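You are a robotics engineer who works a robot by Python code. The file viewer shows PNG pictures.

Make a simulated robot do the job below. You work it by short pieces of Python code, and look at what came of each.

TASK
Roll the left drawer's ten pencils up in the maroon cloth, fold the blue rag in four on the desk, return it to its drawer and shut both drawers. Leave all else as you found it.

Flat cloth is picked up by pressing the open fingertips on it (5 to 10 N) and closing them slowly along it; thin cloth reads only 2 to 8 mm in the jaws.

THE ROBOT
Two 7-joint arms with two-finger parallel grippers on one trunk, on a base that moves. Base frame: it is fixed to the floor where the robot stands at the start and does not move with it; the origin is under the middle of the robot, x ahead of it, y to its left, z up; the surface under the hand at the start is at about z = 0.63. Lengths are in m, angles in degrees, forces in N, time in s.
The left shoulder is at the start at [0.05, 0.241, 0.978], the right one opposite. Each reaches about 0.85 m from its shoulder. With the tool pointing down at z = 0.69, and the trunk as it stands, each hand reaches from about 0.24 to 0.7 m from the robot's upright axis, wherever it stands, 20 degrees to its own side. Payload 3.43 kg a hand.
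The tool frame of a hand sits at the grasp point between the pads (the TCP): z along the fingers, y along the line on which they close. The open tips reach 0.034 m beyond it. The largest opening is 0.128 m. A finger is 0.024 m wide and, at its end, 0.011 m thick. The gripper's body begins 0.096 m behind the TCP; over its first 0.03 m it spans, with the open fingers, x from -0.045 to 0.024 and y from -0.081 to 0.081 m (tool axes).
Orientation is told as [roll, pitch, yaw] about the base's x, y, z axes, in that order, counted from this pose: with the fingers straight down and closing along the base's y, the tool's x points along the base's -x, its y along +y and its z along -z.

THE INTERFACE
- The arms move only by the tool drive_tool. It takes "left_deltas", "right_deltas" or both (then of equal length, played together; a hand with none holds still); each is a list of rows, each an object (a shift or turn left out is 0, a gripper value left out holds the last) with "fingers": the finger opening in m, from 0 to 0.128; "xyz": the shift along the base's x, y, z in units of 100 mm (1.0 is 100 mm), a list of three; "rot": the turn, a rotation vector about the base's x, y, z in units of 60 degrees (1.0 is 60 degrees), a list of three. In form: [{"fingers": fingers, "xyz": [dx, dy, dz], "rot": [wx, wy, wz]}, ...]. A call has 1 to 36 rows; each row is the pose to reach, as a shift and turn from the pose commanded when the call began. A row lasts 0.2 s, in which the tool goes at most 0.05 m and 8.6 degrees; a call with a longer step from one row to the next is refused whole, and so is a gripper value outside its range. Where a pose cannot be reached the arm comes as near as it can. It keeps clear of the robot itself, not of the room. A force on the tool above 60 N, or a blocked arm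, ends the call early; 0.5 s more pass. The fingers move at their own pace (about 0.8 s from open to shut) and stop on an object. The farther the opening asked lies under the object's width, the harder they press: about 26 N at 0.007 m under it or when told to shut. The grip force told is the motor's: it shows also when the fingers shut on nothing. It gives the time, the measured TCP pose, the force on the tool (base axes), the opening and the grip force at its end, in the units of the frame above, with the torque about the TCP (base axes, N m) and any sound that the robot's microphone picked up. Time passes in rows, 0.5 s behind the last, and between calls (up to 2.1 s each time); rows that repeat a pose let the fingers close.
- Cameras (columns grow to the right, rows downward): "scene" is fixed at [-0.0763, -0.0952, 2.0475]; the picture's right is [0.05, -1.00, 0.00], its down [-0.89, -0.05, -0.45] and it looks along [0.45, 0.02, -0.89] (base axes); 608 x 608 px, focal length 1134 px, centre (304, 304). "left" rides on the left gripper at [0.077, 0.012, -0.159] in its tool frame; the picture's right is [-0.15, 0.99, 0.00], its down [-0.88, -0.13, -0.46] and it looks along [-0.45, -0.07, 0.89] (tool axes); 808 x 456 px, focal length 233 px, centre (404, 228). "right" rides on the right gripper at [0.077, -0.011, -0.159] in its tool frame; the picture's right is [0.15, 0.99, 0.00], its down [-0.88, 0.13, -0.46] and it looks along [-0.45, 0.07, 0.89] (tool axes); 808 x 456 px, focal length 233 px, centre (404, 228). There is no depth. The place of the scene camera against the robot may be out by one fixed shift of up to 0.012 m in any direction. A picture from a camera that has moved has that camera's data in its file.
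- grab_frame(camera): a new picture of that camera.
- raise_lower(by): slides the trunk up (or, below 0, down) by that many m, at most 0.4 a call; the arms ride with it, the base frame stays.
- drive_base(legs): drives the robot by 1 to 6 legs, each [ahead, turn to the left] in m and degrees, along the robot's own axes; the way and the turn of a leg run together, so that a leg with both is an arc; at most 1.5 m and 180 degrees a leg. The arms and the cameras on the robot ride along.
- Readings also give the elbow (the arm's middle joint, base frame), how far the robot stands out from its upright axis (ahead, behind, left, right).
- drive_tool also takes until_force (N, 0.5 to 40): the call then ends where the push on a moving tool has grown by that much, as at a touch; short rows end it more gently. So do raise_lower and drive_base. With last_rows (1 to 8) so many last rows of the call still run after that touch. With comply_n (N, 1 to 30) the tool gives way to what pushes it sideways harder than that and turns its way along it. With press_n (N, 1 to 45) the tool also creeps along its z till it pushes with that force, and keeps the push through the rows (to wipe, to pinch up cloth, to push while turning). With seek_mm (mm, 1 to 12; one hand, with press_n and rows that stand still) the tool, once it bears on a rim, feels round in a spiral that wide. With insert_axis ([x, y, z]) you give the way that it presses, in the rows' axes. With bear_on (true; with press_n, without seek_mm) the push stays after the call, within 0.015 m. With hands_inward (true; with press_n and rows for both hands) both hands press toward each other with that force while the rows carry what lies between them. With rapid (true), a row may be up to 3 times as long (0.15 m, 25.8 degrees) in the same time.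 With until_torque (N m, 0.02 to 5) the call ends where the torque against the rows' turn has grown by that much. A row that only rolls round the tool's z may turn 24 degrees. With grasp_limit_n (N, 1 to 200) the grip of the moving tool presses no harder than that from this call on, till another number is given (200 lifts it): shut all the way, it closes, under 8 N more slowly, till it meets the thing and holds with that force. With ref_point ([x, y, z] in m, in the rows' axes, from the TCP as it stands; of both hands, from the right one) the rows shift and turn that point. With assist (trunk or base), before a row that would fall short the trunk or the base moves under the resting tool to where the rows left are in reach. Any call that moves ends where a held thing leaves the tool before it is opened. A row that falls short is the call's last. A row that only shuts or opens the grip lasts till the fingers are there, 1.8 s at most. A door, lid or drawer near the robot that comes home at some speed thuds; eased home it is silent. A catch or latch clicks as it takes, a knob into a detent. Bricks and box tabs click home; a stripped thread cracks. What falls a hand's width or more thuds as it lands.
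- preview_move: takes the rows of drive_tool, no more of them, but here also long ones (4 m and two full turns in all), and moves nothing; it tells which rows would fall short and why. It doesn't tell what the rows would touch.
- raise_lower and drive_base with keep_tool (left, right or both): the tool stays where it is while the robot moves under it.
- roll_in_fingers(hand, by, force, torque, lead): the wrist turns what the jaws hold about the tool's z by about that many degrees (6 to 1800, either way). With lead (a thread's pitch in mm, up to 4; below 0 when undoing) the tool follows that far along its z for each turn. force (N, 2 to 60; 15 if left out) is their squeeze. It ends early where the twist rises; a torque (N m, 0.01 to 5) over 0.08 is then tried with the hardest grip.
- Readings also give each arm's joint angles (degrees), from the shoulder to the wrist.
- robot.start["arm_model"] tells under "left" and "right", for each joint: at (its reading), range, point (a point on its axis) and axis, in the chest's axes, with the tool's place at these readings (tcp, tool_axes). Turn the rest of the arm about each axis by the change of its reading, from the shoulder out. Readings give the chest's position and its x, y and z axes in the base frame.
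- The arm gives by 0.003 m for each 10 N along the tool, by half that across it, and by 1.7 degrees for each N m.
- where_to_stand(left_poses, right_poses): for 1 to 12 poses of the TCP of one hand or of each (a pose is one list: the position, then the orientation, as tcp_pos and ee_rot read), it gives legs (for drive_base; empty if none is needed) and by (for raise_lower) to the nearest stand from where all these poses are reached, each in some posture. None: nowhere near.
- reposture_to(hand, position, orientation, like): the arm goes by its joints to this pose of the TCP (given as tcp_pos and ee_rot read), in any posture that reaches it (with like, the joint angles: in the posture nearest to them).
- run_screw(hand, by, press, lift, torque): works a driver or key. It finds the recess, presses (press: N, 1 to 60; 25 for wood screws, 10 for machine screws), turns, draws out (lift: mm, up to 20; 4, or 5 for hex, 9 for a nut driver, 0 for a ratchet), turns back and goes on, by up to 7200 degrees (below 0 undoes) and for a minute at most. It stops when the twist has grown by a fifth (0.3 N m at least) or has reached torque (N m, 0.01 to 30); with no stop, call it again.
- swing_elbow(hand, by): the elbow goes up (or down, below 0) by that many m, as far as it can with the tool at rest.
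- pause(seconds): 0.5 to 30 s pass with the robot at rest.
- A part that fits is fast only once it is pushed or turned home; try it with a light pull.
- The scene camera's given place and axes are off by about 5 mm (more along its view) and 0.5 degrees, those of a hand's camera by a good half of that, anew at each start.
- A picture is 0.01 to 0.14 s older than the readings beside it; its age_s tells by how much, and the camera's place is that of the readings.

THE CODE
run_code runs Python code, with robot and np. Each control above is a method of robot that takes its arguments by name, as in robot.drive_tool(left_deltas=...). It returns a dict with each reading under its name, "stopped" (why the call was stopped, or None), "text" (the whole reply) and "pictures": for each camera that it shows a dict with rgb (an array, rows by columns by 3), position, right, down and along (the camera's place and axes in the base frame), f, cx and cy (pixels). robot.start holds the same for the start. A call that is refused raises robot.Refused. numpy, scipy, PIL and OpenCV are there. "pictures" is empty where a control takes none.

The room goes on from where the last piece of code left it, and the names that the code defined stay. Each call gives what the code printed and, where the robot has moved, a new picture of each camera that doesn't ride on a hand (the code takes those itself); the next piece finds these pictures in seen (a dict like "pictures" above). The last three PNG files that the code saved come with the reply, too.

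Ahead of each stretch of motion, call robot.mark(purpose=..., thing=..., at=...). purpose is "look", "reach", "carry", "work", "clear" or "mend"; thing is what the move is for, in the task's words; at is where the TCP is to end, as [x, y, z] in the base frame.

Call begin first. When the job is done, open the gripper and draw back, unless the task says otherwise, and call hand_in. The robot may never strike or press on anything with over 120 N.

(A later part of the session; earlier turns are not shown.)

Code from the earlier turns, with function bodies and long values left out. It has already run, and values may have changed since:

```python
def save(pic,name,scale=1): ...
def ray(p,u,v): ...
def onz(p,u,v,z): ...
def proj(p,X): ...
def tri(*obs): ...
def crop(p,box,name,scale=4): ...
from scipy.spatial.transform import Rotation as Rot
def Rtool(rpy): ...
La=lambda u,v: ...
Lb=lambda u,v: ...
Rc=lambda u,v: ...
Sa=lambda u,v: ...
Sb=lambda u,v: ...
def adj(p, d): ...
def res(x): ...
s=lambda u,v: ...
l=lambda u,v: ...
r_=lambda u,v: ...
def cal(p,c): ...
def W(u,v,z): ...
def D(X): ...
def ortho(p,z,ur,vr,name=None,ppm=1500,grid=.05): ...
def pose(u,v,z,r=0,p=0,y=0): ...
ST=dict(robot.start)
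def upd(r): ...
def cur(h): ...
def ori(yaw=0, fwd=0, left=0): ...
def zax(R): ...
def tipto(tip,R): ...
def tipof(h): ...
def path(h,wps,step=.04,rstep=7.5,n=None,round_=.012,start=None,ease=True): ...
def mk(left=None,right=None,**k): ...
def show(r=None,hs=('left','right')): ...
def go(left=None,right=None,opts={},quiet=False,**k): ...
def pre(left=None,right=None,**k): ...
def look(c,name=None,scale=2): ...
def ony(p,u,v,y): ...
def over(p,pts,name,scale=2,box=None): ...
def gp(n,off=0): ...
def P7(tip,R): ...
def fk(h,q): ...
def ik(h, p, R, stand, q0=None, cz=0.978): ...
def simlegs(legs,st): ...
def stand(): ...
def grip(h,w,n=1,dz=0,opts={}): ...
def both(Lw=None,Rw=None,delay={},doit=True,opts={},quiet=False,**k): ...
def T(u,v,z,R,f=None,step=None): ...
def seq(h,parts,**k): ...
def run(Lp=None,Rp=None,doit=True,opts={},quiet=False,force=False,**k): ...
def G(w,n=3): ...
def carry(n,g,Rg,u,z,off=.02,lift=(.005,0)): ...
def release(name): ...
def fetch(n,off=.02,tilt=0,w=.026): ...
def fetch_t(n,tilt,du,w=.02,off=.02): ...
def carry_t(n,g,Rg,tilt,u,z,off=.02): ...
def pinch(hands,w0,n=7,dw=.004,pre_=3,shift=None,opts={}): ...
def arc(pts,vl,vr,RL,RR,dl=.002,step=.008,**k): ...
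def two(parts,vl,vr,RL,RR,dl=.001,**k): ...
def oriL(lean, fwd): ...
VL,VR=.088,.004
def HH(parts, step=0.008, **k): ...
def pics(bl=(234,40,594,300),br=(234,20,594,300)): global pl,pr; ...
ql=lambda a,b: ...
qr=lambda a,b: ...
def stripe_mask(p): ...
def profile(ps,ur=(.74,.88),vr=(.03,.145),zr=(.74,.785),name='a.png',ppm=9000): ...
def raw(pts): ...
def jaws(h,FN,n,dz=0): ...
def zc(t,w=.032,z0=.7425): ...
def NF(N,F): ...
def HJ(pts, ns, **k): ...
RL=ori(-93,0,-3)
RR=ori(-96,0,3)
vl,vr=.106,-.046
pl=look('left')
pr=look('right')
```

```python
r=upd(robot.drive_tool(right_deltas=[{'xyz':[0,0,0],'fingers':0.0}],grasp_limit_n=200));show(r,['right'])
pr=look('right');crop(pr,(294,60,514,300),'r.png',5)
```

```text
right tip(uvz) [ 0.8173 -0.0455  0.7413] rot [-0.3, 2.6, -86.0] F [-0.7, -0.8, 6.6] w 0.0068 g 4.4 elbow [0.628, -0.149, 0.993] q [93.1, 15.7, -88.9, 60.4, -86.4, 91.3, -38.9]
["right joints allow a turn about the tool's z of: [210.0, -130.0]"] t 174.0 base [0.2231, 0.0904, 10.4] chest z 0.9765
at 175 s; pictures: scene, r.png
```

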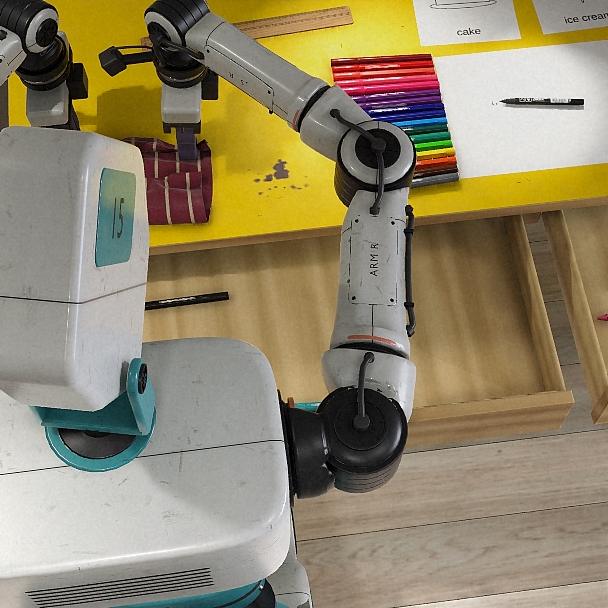

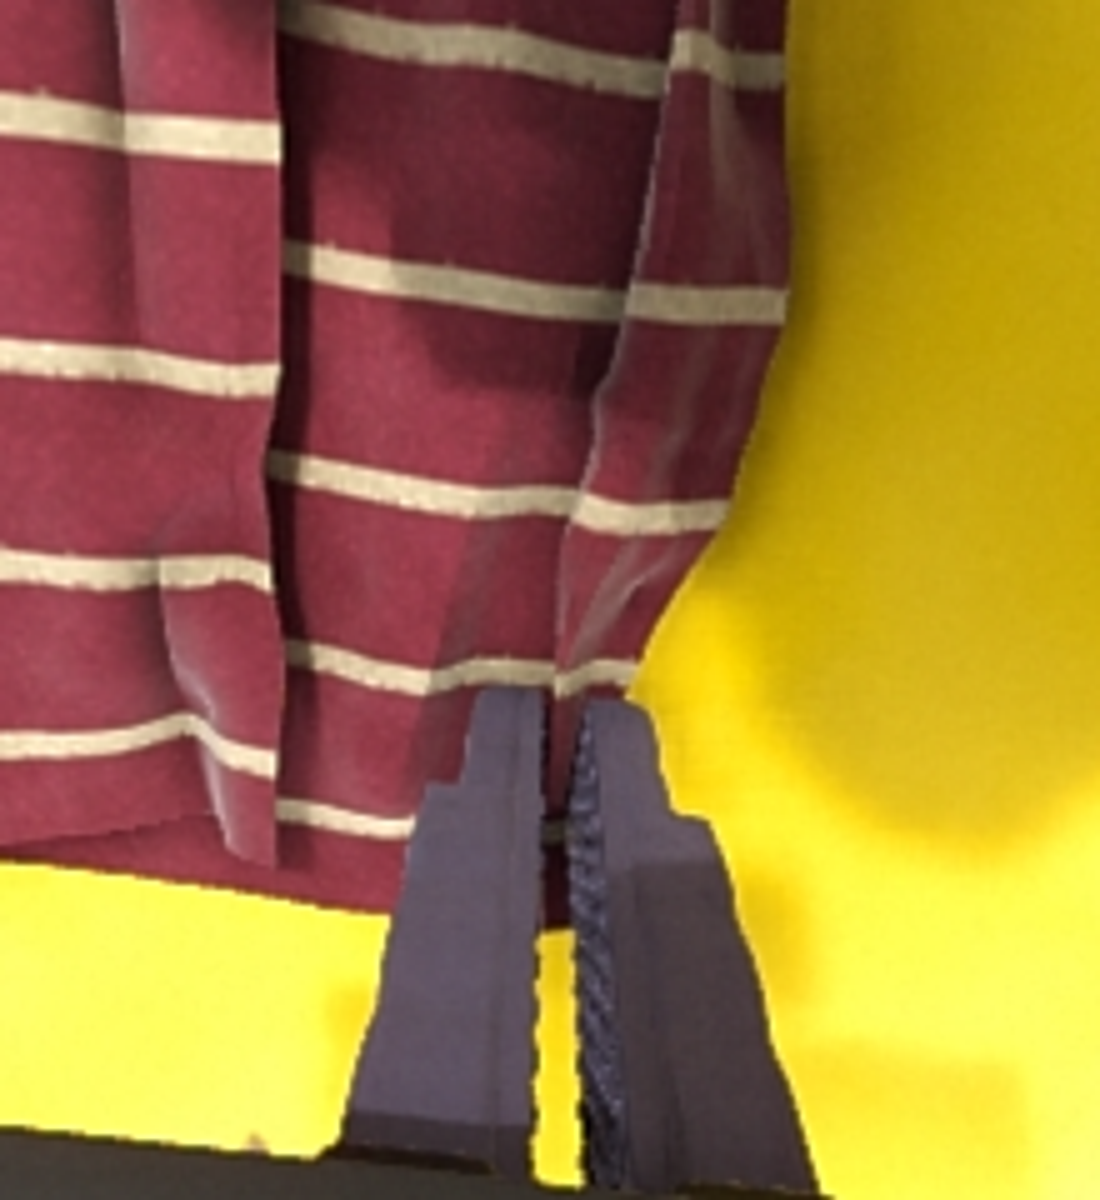

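```python
import inspect
pics()
print(tipof('left'),tipof('right'))
print({k:v for k,v in ST.items()} if isinstance(ST,dict) else ST)
```

```text
[0.80464077 0.24844949 0.7417468 ] [0.81281482 0.09712615 0.74133547]
{'stopped': None, 'text': "time_s: 174.0\nleft_tcp_pos: [0.8043, 0.2502, 0.7757]\nleft_ee_rot: [0.2, -3.0, -82.8]\nleft_wrist_force: [0.7, 1.1, 6.6]\nleft_mean force: [0.72, 1.05, 6.57]\nleft_ft_torque: [-0.24, 0.05, 0.01]\nleft_width: 0.0018\nleft_grasp_force: 25.8\nleft_joint angles: [93.2, 5.3, -89.0, 46.5, 93.6, -91.1, -51.7]\nleft_elbow: [0.536, 0.399, 0.994]\nright_tcp_pos: [0.8131, 0.0956, 0.7753]\nright_ee_rot: [-0.3, 2.6, -86.0]\nright_wrist_force: [-0.7, -0.8, 6.6]\nright_mean force: [-0.7, -0.84, 6.59]\nright_ft_torque: [0.02, -0.08, 0.07]\nright_width: 0.0068\nright_grasp_force: 4.4\nright_joint angles: [93.1, 15.7, -88.9, 60.4, -86.4, 91.3, -38.9]\nright_elbow: [0.628, -0.149, 0.993]\nright joints allow a turn about the tool's z of: [210.0, -130.0]\ntrunk travel left (down, up): [-0.149, 0.252]\nrobot x, y, heading: [0.2231, 0.0904, 10.4]\nstands out: [0.66, 0.28, 0.31, 0.37]\nchest position: [0.225, 0.0893, 0.9765]\nchest axes: [[0.9841, 0.1777, 0.0011], [-0.1777, 0.9841, 0.0], [-0.0011, -0.0002, 1.0]]", 'time_s': 174.0, 'left_tcp_pos': [0.8043, 0.2502, 0.7757], 'left_ee_rot': [0.2, -3.0, -82.8], 'left_wrist_force': [0.7, 1.1, 6.6], 'left_ft_torque': [-0.24, 0.05, 0.01], 'left_width': 0.0018, 'left_grasp_force': 25.8, 'left_joint angles': [93.2, 5.3, -89.0, 46.5, 93.6, -91.1, -51.7], 'left_elbow': [0.536, 0.399, 0.994], 'right_tcp_pos': [0.8131, 0.0956, 0.7753], 'right_ee_rot': [-0.3, 2.6, -86.0], 'right_wrist_force': [-0.7, -0.8, 6.6], 'right_ft_torque': [0.02, -0.08, 0.07], 'right_width': 0.0068, 'right_grasp_force': 4.4, 'right_joint angles':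 [93.1, 15.7, -88.9, 60.4, -86.4, 91.3, -38.9], 'right_elbow': [0.628, -0.149, 0.993], 'trunk travel left (down, up)': [-0.149, 0.252], 'robot x, y, heading': [0.2231, 0.0904, 10.4], 'stands out': [0.66, 0.28, 0.31, 0.37], 'chest position': [0.225, 0.0893, 0.9765], 'chest axes': [[0.9841, 0.1777, 0.0011], [-0.1777, 0.9841, 0.0], [-0.0011, -0.0002, 1.0]], 'pictures': {'scene': {'position': array([-0.0763, -0.0952,  2.0475]), 'right': array([ 0.054 , -0.9985,  0.    ]), 'down': array([-0.8908, -0.0482, -0.4518]), 'along': array([ 0.4511,  0.0244, -0.8921]), 'f': 1134.5, 'cx': 304.0, 'cy': 304.0, 'age_s': 0.096, 'rgb': array([[[121, 113, 105],
        [124, 119, 107],
        [121, 114, 104],
        ...,
        [136, 136, 126],
        [135, 134, 129],
        [138, 130, 129]],

       [[122, 117, 105],
        [122, 116, 104],
        [123, 114, 104],
        ...,
        [134, 133, 126],
        [136, 135, 131],
        [138, 136, 130]],

       [[119, 114, 100],
        [121, 113, 103],
        [124, 113, 104],
        ...,
        [133, 130, 126],
        [135, 131, 128],
        [135, 131, 126]],

       ...,

       [[254, 240, 219],
        [244, 226, 207],
        [237, 221, 204],
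        ...,
        [179, 178, 177],
        [179, 176, 175],
        [176, 174, 171]],

       [[251, 235, 219],
        [247, 231, 215],
        [250, 236, 220],
        ...,
        [177, 177, 176],
        [178, 176, 176],
        [176, 174, 175]],

       [[255, 241, 227],
        [255, 244, 229],
        [255, 251, 234],
        ...,
        [174, 173, 172],
        [179, 178, 175],
        [177, 176, 176]]], shape=(608, 608, 3), dtype=uint8)}, 'right': {'position': array([ 0.3664, -0.2327,  1.0476]), 'right': array([-1.467e-01,  9.892e-01,  4.000e-04]), 'down': array([0.8801, 0.1303, 0.4566]), 'along': array([ 0.4517,  0.0673, -0.8896]), 'f': 233.0, 'cx': 404.0, 'cy': 228.0, 'age_s': 0.089, 'rgb': array([[[180, 165, 149],
        [176, 159, 143],
        [177, 160, 145],
        ...,
        [216, 199, 178],
        [216, 201, 179],
        [221, 206, 185]],

       [[174, 158, 142],
        [173, 157, 141],
        [175, 158, 141],
        ...,
        [222, 203, 182],
        [226, 208, 187],
        [226, 209, 188]],

       [[170, 154, 137],
        [171, 155, 138],
        [171, 155, 138],
        ...,
        [242, 221, 201],
        [240, 220, 199],
        [241, 223, 200]],

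       ...,

       [[148, 146, 139],
        [149, 148, 139],
        [150, 148, 140],
        ...,
        [ 27,  26,  28],
        [ 26,  27,  27],
        [ 26,  27,  27]],

       [[148, 144, 138],
        [149, 147, 140],
        [150, 147, 140],
        ...,
        [ 25,  25,  26],
        [ 26,  27,  27],
        [ 25,  26,  27]],

       [[148, 144, 138],
        [149, 148, 141],
        [151, 147, 140],
        ...,
        [ 25,  26,  27],
        [ 24,  25,  27],
        [ 24,  23,  25]]], shape=(456, 808, 3), dtype=uint8)}, 'left': {'position': array([0.4615, 0.1204, 0.9464]), 'right': array([1.459e-01, 9.893e-01, 1.000e-04]), 'down': array([ 0.8802, -0.1298,  0.4565]), 'along': array([ 0.4517, -0.0665, -0.8897]), 'f': 233.0, 'cx': 404.0, 'cy': 228.0, 'age_s': 0.097, 'rgb': array([[[169, 172, 162],
        [155, 156, 150],
        [154, 154, 149],
        ...,
        [204, 210, 201],
        [208, 215, 206],
        [208, 214, 207]],

       [[151, 153, 145],
        [151, 152, 144],
        [152, 152, 145],
        ...,
        [205, 212, 203],
        [207, 215, 206],
        [207, 214, 207]],

       [[149, 149, 142],
        [149, 149, 141],
        [149, 150, 142],
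        ...,
        [210, 217, 209],
        [211, 218, 211],
        [209, 215, 208]],

       ...,

       [[141, 150, 153],
        [143, 152, 155],
        [146, 156, 158],
        ...,
        [144, 136,  58],
        [146, 137,  58],
        [149, 142,  61]],

       [[151, 161, 163],
        [149, 159, 161],
        [144, 154, 155],
        ...,
        [153, 144,  65],
        [155, 147,  67],
        [155, 147,  67]],

       [[152, 163, 164],
        [152, 163, 164],
        [156, 166, 167],
        ...,
        [147, 139,  61],
        [148, 140,  61],
        [147, 139,  59]]], shape=(456, 808, 3), dtype=uint8)}}, 'arm_model': {'left': {'at': [86.63, 20.64, -75.74, 74.82, 83.46, -101.72, 53.15], 'range': [[-66.0, 170.0], [-23.0, 147.0], [-147.0, 147.0], [2.0, 144.0], [-164.0, 164.0], [-115.0, 115.0], [-172.0, 172.0]], 'point': [[0.05, 0.1768, 0.0], [0.05, 0.2412, 0.0], [0.1369, 0.2739, -0.0051], [0.3467, 0.3323, -0.0125], [0.4193, 0.2686, 0.0048], [0.5392, 0.1089, 0.0463], [0.5392, 0.1089, -0.0087]], 'axis': [[0.0, -1.0, 0.0], [0.0587, 0.0, 0.9983], [-0.9342, -0.3524, 0.055], [0.0297, -0.2305, -0.9726], [-0.5877, 0.783, -0.2036], [-0.7999, -0.6002, 0.0007], [0.0003, 0.0008, 1.0]], 'slides': [False, False, False, False, False, False, False], 'tcp': [0.5391, 0.1087, -0.1897], 'tool_axes': [[-1.0, -0.0006, 0.0003], [-0.0006, 1.0, -0.0008], [-0.0003, -0.0008, -1.0]]}, 'right': {'at': [116.62, 46.26, -98.04, 100.7, -69.89, 97.75, -125.49], 'range': [[-66.0, 170.0], [-23.0, 147.0], [-147.0, 147.0], [2.0, 144.0], [-164.0, 164.0], [-115.0, 115.0], [-172.0, 172.0]], 'point': [[0.05, -0.1767, 0.0], [0.05, -0.2411, 0.0], [0.1075, -0.3083, 0.0288], [0.2556, -0.4514, 0.0999], [0.3256, -0.3856, 0.1197], [0.443, -0.221, 0.1471], [0.443, -0.2211, 0.0921]], 'axis': [[0.0, -1.0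, 0.0], [0.4481, 0.0, -0.894], [0.6181, -0.7225, 0.3098], [-0.3534, 0.0967, 0.9305], [0.5752, 0.8068, 0.1346], [-0.8142, 0.5805, 0.0], [-0.0002, -0.0002, -1.0]], 'slides': [False, False, False, False, False, False, False], 'tcp': [0.4429, -0.2211, -0.0889], 'tool_axes': [[-1.0, 0.0, 0.0002], [0.0, 1.0, -0.0002], [-0.0002, -0.0002, -1.0]]}}, "left joints allow a turn about the tool's z of": [120.0, -220.0], "right joints allow a turn about the tool's z of": [210.0, -130.0], 'left_mean force': [0.72, 1.05, 6.57], 'right_mean force': [-0.7, -0.84, 6.59], 'stopped in row 11 (right hand)': 'the held thing left the tool; the commanded pose is now the measured one'}
at 175 s; pictures: l.png, r.png
```

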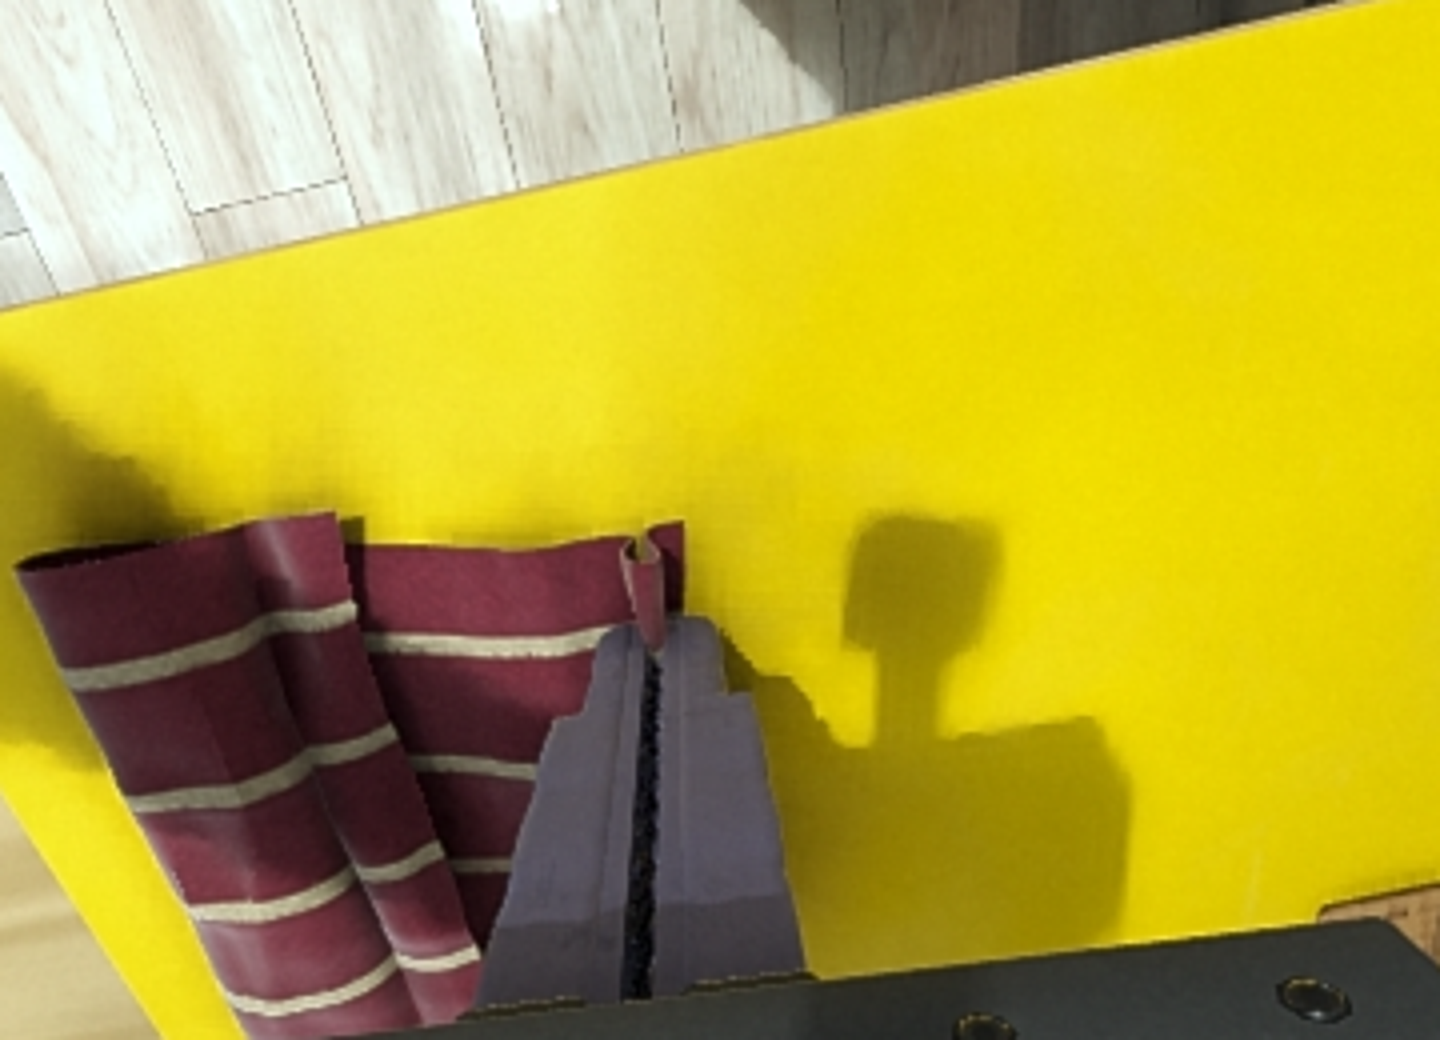

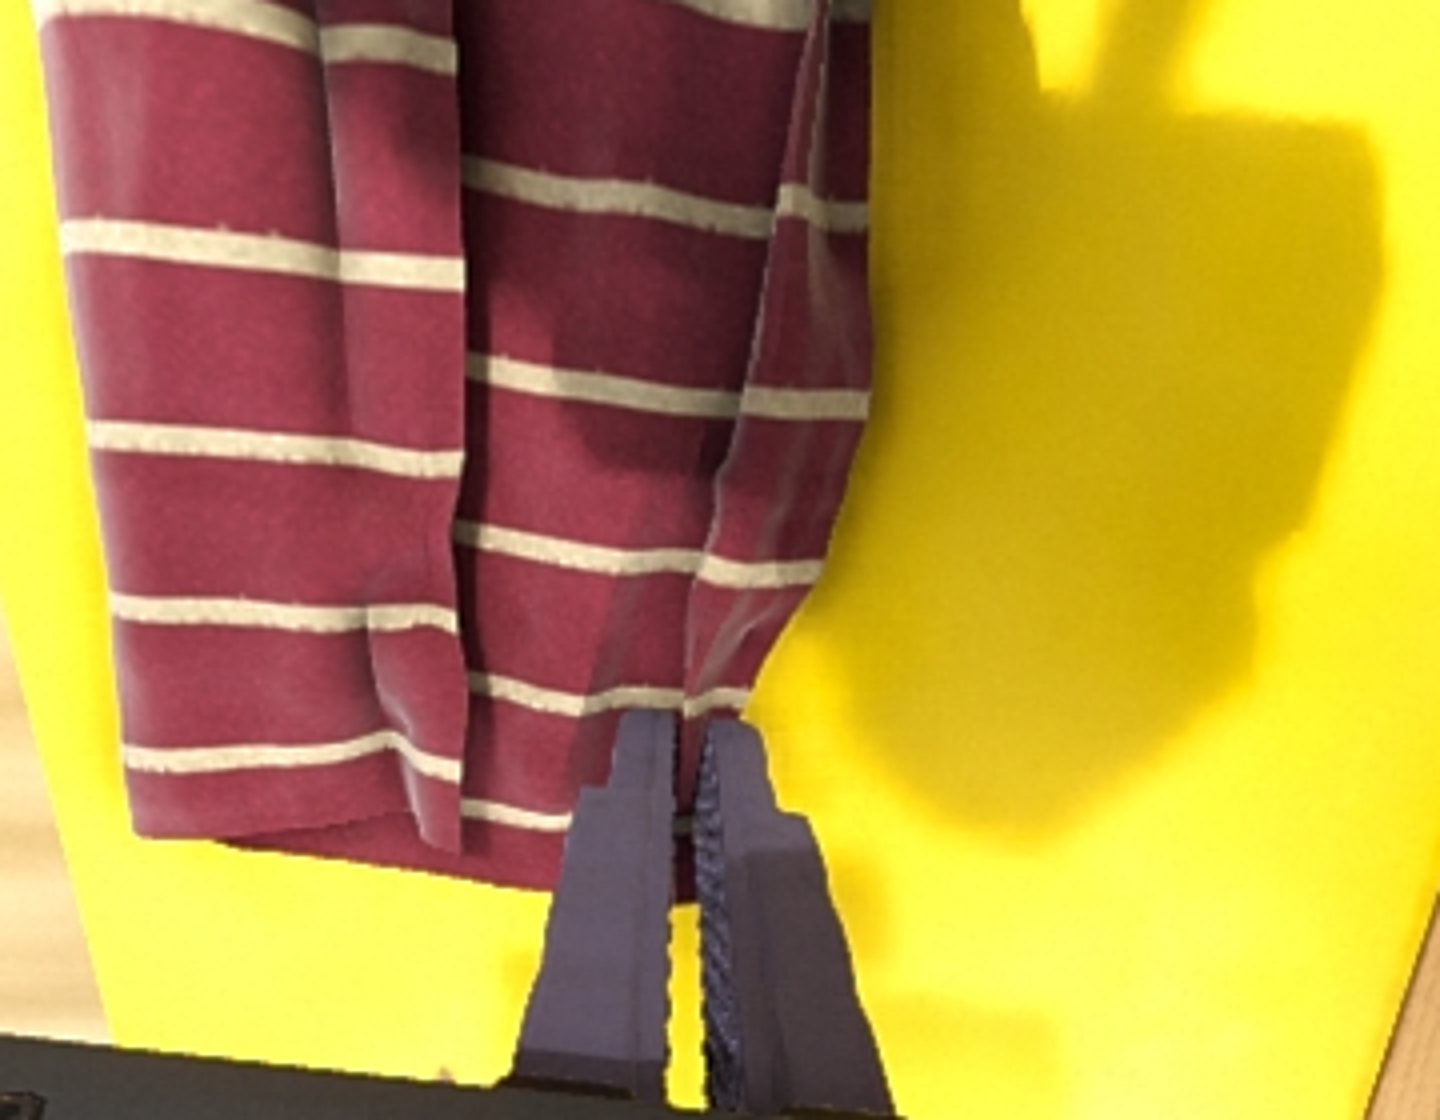

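```python
robot.mark(purpose='reach',thing='maroon cloth',at=[float(x) for x in ST['right_tcp_pos']])
r=upd(robot.drive_tool(right_deltas=[{'xyz':[0,0,0],'fingers':0.010},{'xyz':[0,0,0],'fingers':0.0},{'xyz':[0,0,0],'fingers':0.0}],grasp_limit_n=40))
show(r)
pics()
```

```text
left tip(uvz) [0.8357 0.105  0.7417] rot [0.2, -2.9, -82.8] F [0.4, 1.1, 7.3] w 0.0018 g 26.1 elbow [0.536, 0.399, 0.994] q [93.2, 5.3, -89.0, 46.5, 93.6, -91.2, -51.7]
right tip(uvz) [ 0.8174 -0.0452  0.7421] rot [-0.3, 2.7, -85.9] F [-0.1, -0.4, 2.5] w 0.002 g 26.1 elbow [0.628, -0.149, 0.994] q [93.2, 15.8, -88.9, 60.6, -86.4, 91.3, -38.9]
["right joints allow a turn about the tool's z of: [210.0, -130.0]"] t 176.5 base [0.2231, 0.0904, 10.4] chest z 0.9766
at 177 s; pictures: scene, l.png, r.png
```

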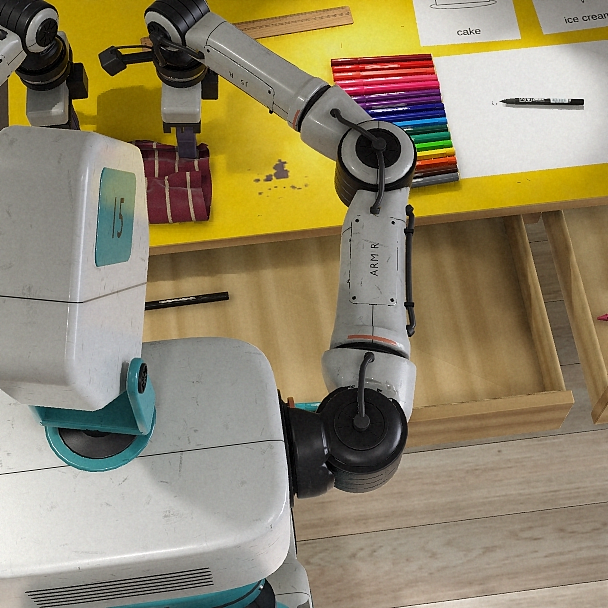

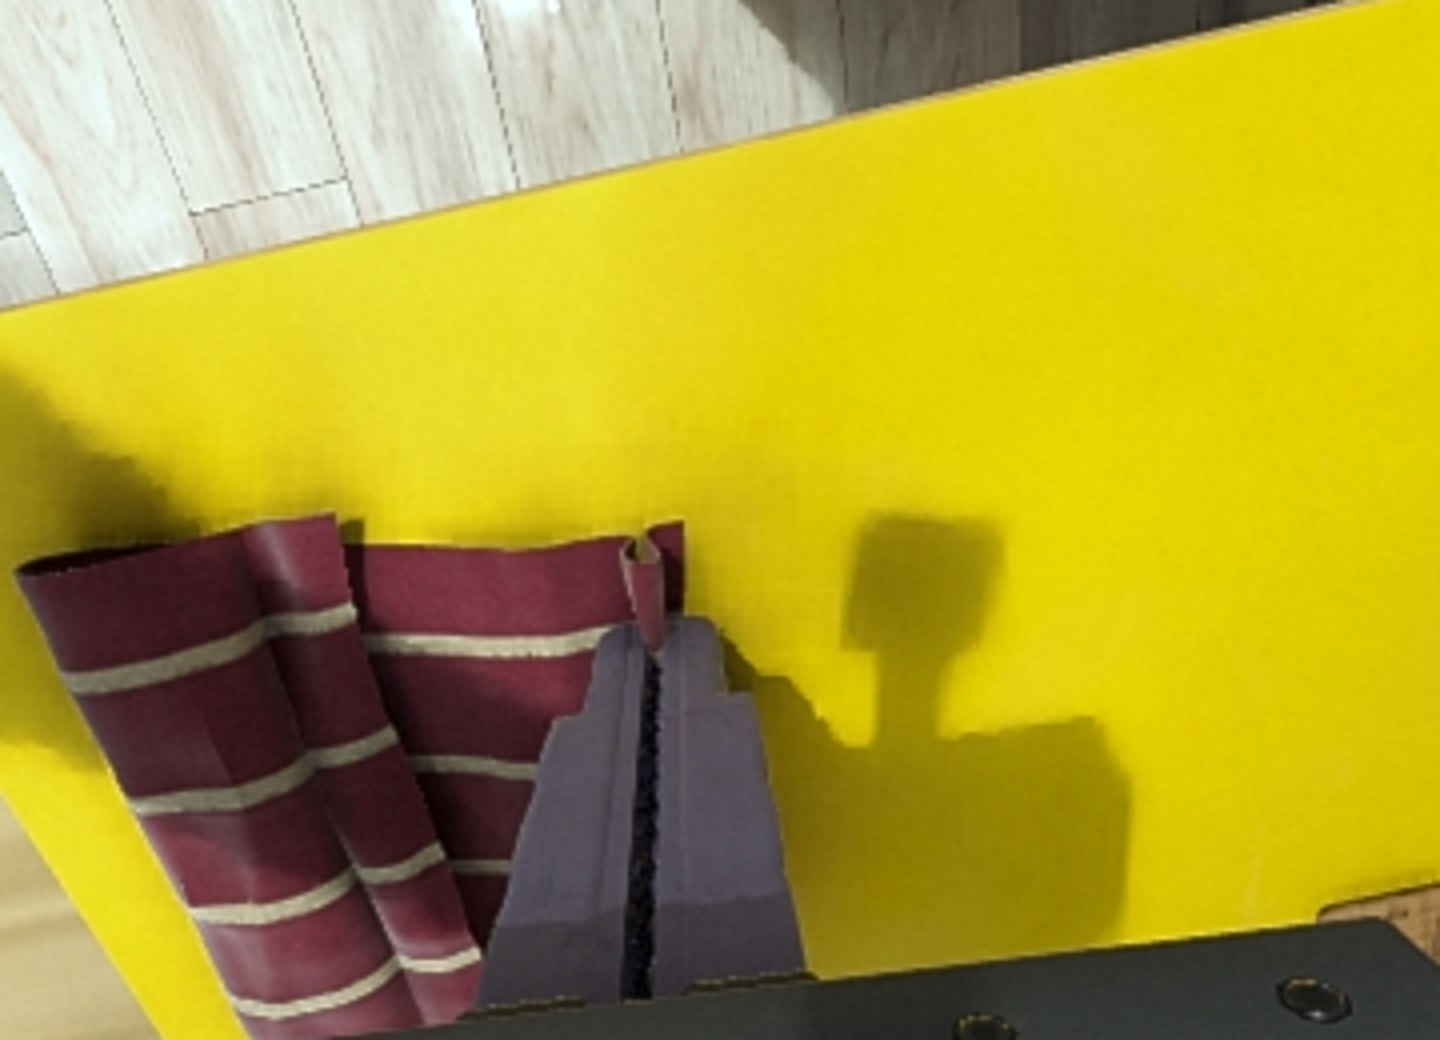

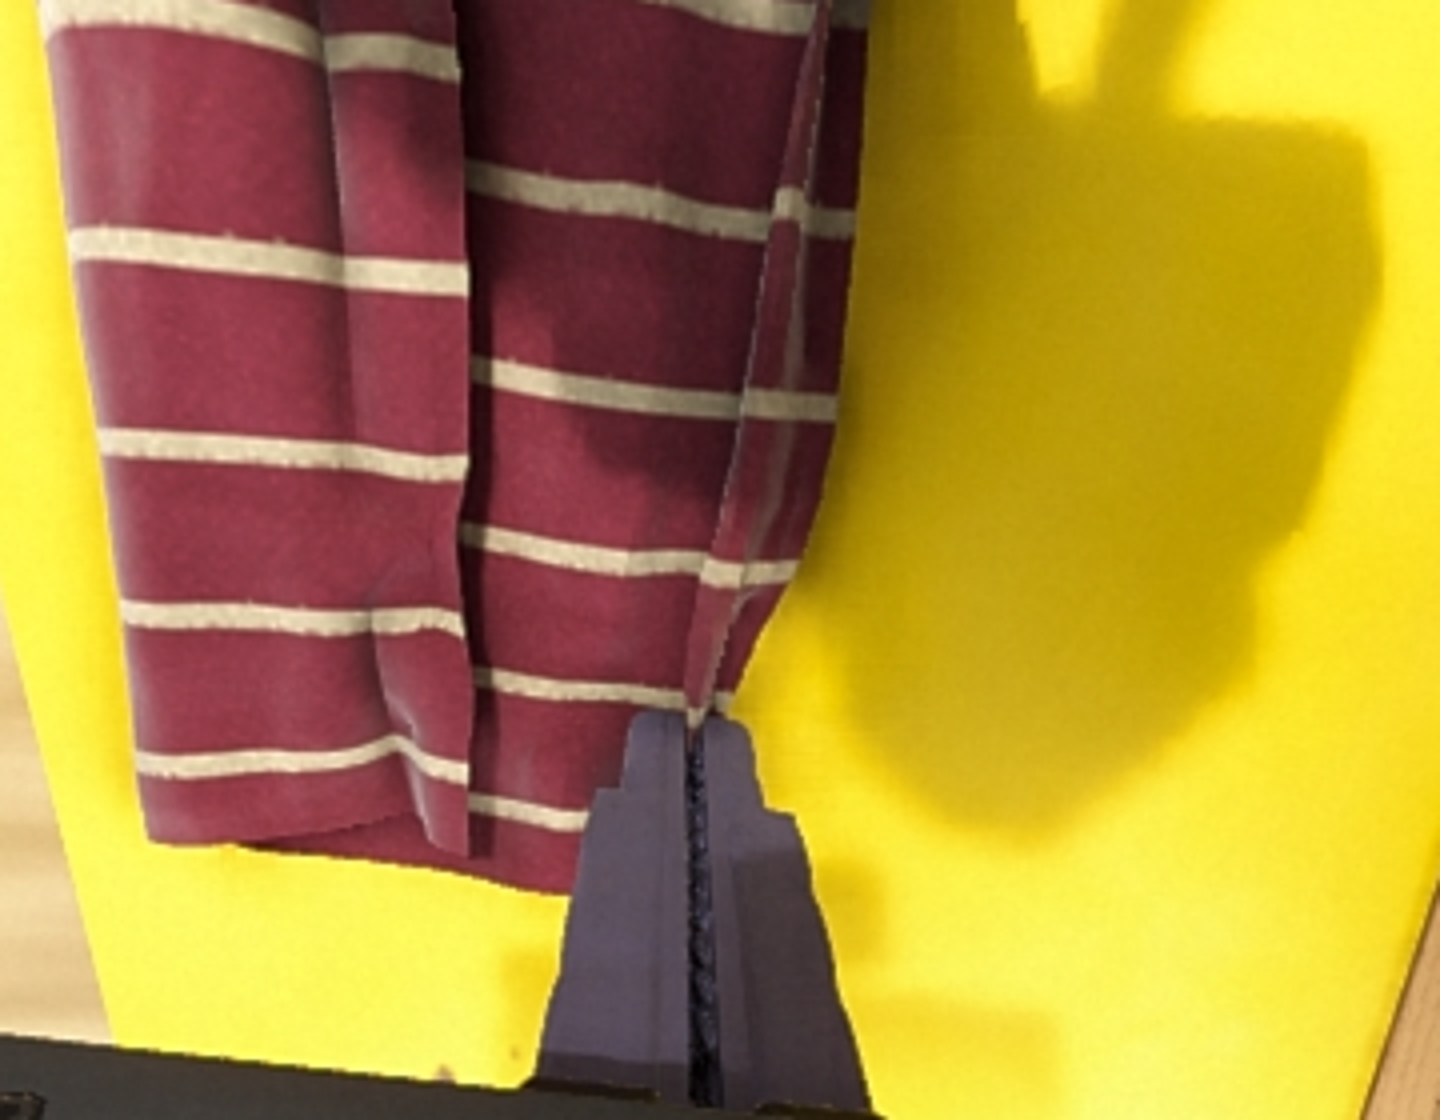

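```python
ortho(pl,0.748,(0.66,0.90),(-0.12,0.22),'ol.png',ppm=2500,grid=0.02)
ortho(pr,0.748,(0.66,0.90),(-0.12,0.22),'or.png',ppm=2500,grid=0.02)
```

```text
at 177 s; pictures: ol.png, or.png
```

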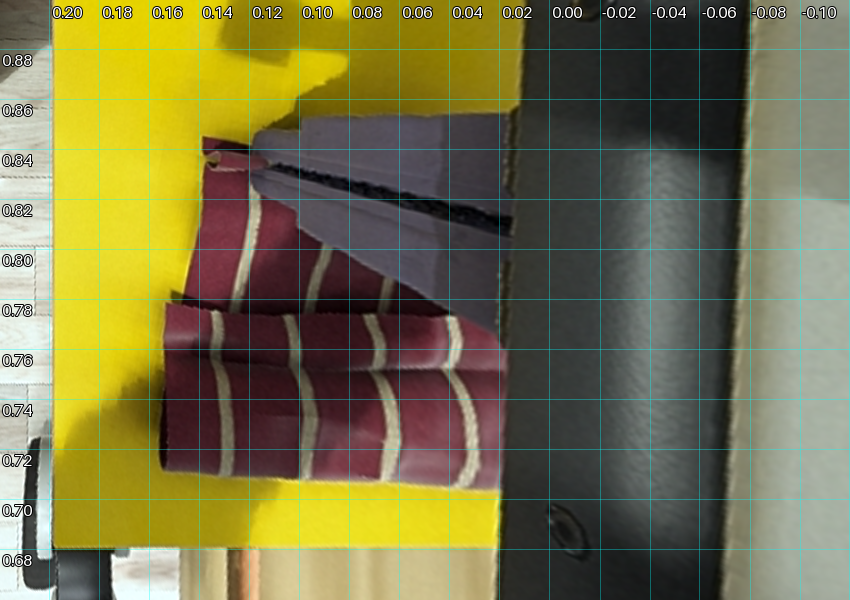

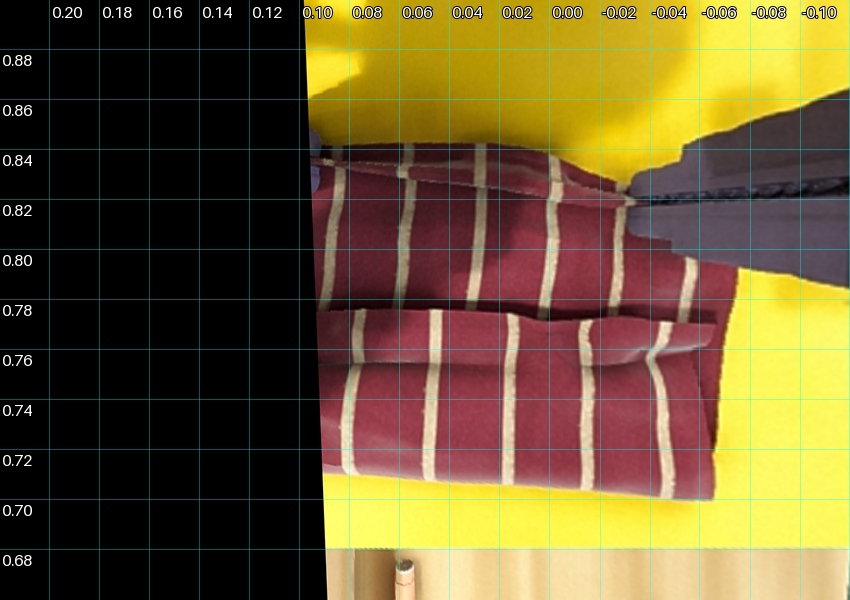

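```python
vl,vr=0.114,-0.037
def TT(pts,step=.009,**k):
    L=[T(p[0]+.001,vl,p[1],ori(-89,p[2],-3),p[3] if len(p)>3 else None,p[4] if len(p)>4 else step) for p in pts]
    R=[T(p[0]-.001,vr,p[1],ori(-90,p[2],3),p[3] if len(p)>3 else None,p[4] if len(p)>4 else step) for p in pts]
    return L,R
def both(pts,ns,doit=True,**opts):
    # explicit synchronous rows through (u,z,fwd[,w]) key points
    d={}
    for h,i in (('left',0),('right',1)):
        p0,Rs=cur(h);t0=tipof(h);K=[(t0,Rs)]
        for p in pts:
            K.append((W(p[0]+(.001,-.001)[i],(vl,vr)[i],p[1]),ori((-89,-90)[i],p[2],(-3,3)[i])))
        rows=[];w0=ST[h+'_width']
        for j,n in enumerate(ns):
            for t in np.arange(1,n+1)/n:
                tp=K[j][0]*(1-t)+K[j+1][0]*t
                R=Rot.from_rotvec((K[j+1][1]*K[j][1].inv()).as_rotvec()*t)*K[j][1]
                row={'xyz':((tipto(tp,R)-p0)*10).round(5).tolist(),'rot':(np.degrees((R*Rs.inv()).as_rotvec())/60).round(5).tolist()}
                if len(pts[j])>3 and pts[j][3] is not None: row['fingers']=round(float(w0*(1-t)+pts[j][3]*t),4)
                rows.append(row)
            if len(pts[j])>3 and pts[j][3] is not None: w0=pts[j][3]
        d[h+'_deltas']=rows
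    t=robot.preview_move(**d)['text']
    if 'every row is in reach' not in t or not doit: print('PREVIEW',t);return None
    r=upd(robot.drive_tool(**d,**opts));show(r);return r
both([(.855,.748,6),(.849,.768,10),(.833,.788,16),(.808,.798,24),(.775,.795,32),(.745,.778,42),(.72,.757,50)],[5,2,2,2,3,3,3],doit=False)
```

```text
PREVIEW every row is in reach
at 177 s; pictures: scene
```

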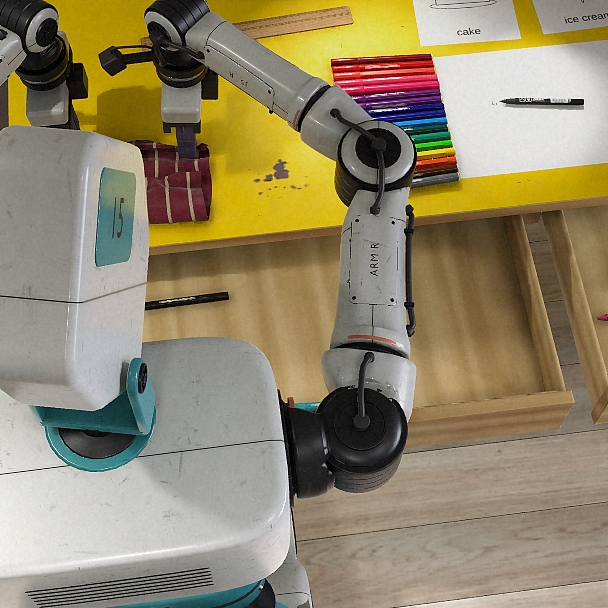

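```python
robot.mark(purpose='work',thing='maroon cloth',at=[float(x) for x in tipto(W(.83,vl,.795),ori(-89,20,-3))])
both([(.865,.750,8),(.859,.770,12),(.843,.789,17),(.825,.797,22)],[6,2,2,2])
pics()
```

```text
left tip(uvz) [0.8262 0.114  0.7934] rot [21.9, -3.6, -79.3] F [1.7, 2.0, 0.6] w 0.0018 g 25.8 elbow [0.501, 0.4841, 1.025] q [99.4, 22.1, -91.0, 86.5, 80.0, -80.7, -23.3]
right tip(uvz) [ 0.8238 -0.0374  0.7918] rot [22.1, 3.4, -79.9] F [-1.4, 0.7, 0.4] w 0.0018 g 25.8 elbow [0.618, -0.208, 1.019] q [98.6, 26.6, -90.1, 89.9, -100.8, 81.1, -24.8]
["left joints allow a turn about the tool's z of: [150.0, -200.0]", "right joints allow a turn about the tool's z of: [200.0, -140.0]"] t 179.6 base [0.2232, 0.0904, 10.4] chest z 0.9767
at 180 s; pictures: scene, l.png, r.png
```

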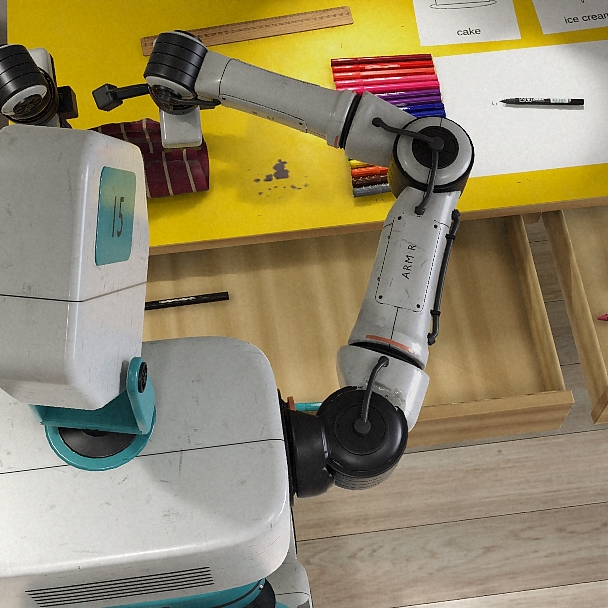

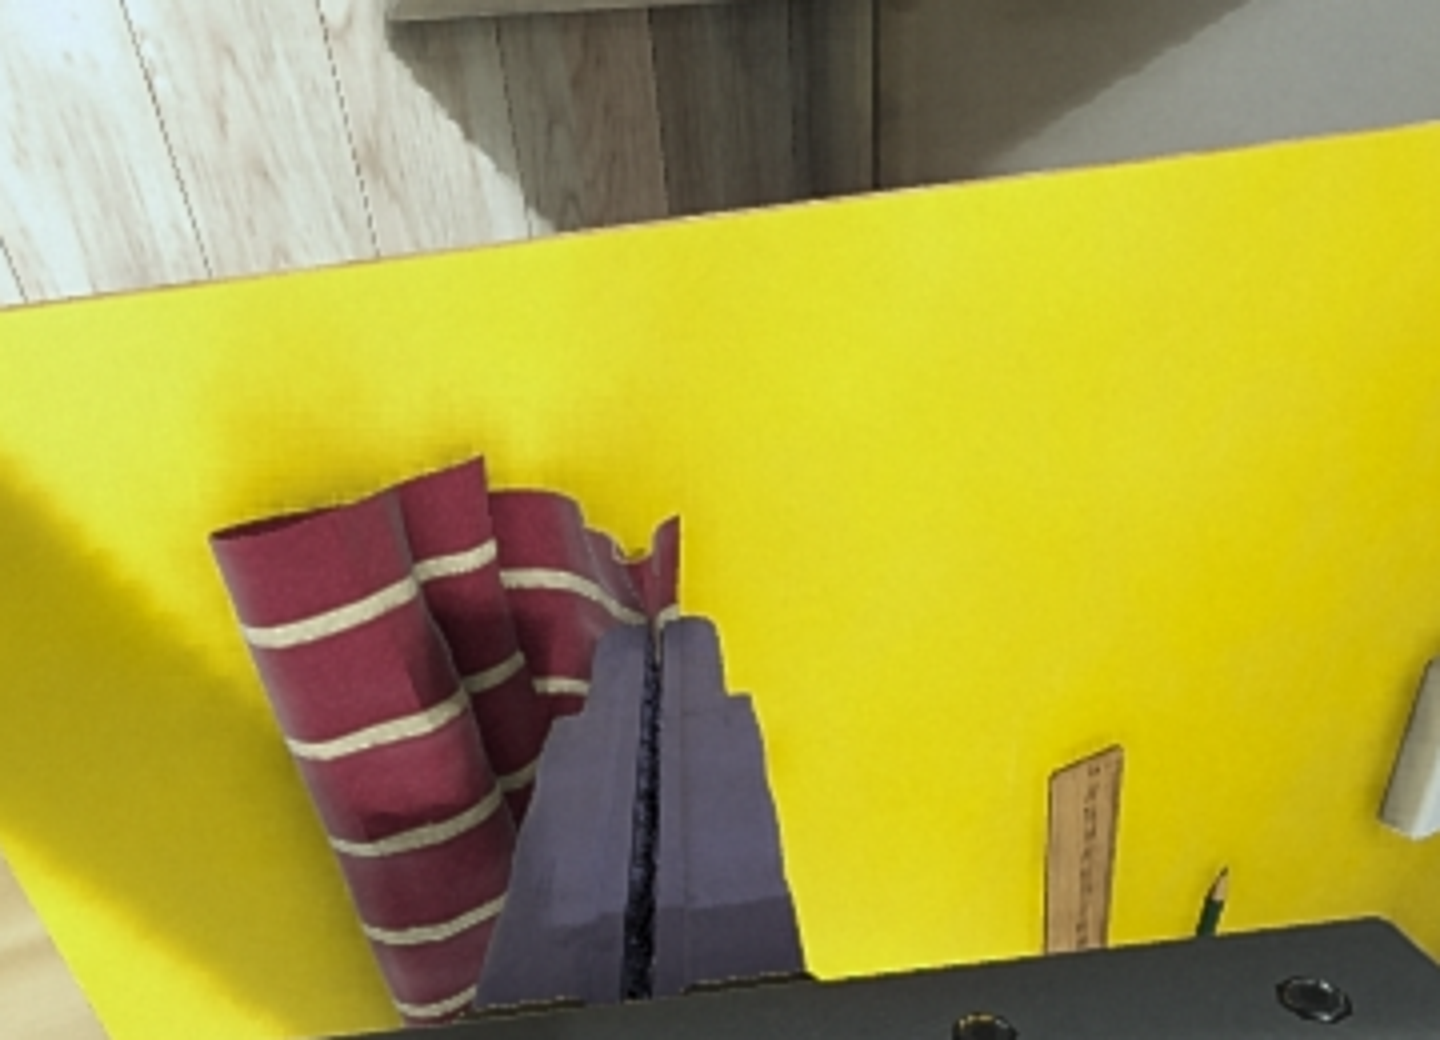

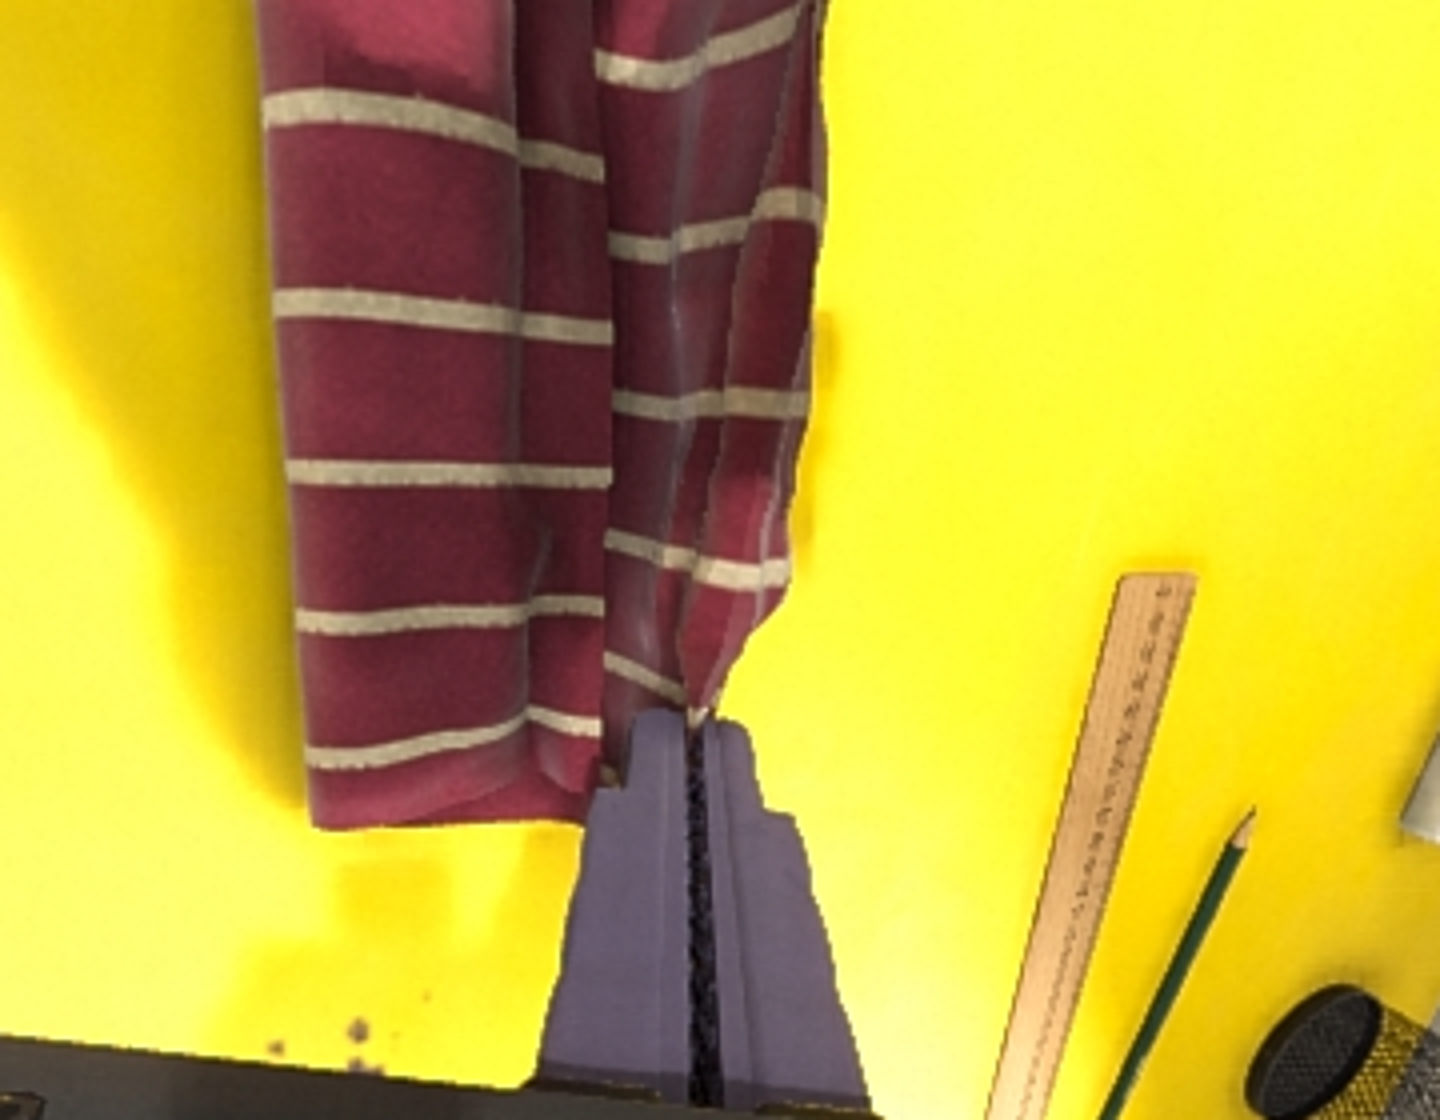

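```python
ortho(pl,0.748,(0.66,0.90),(-0.12,0.22),'ol.png',ppm=2500,grid=0.02)
ortho(pr,0.748,(0.66,0.90),(-0.12,0.22),'or.png',ppm=2500,grid=0.02)
# triangulate lip/stripe crossings seen by both cameras
def PL(x,y): return (pl,234+x/4,40+y/4)
def PR(x,y): return (pr,234+x/4,20+y/4)
for nm,p in (('pl',pl),('pr',pr)): print(nm,D(p['position']))
crop(pr,(300,0,520,140),'r2.png',6)
```

```text
pl [0.7652508  0.20102418 0.97174019]
pr [0.74169035 0.03064461 0.968242  ]
at 180 s; pictures: ol.png, or.png, r2.png
```

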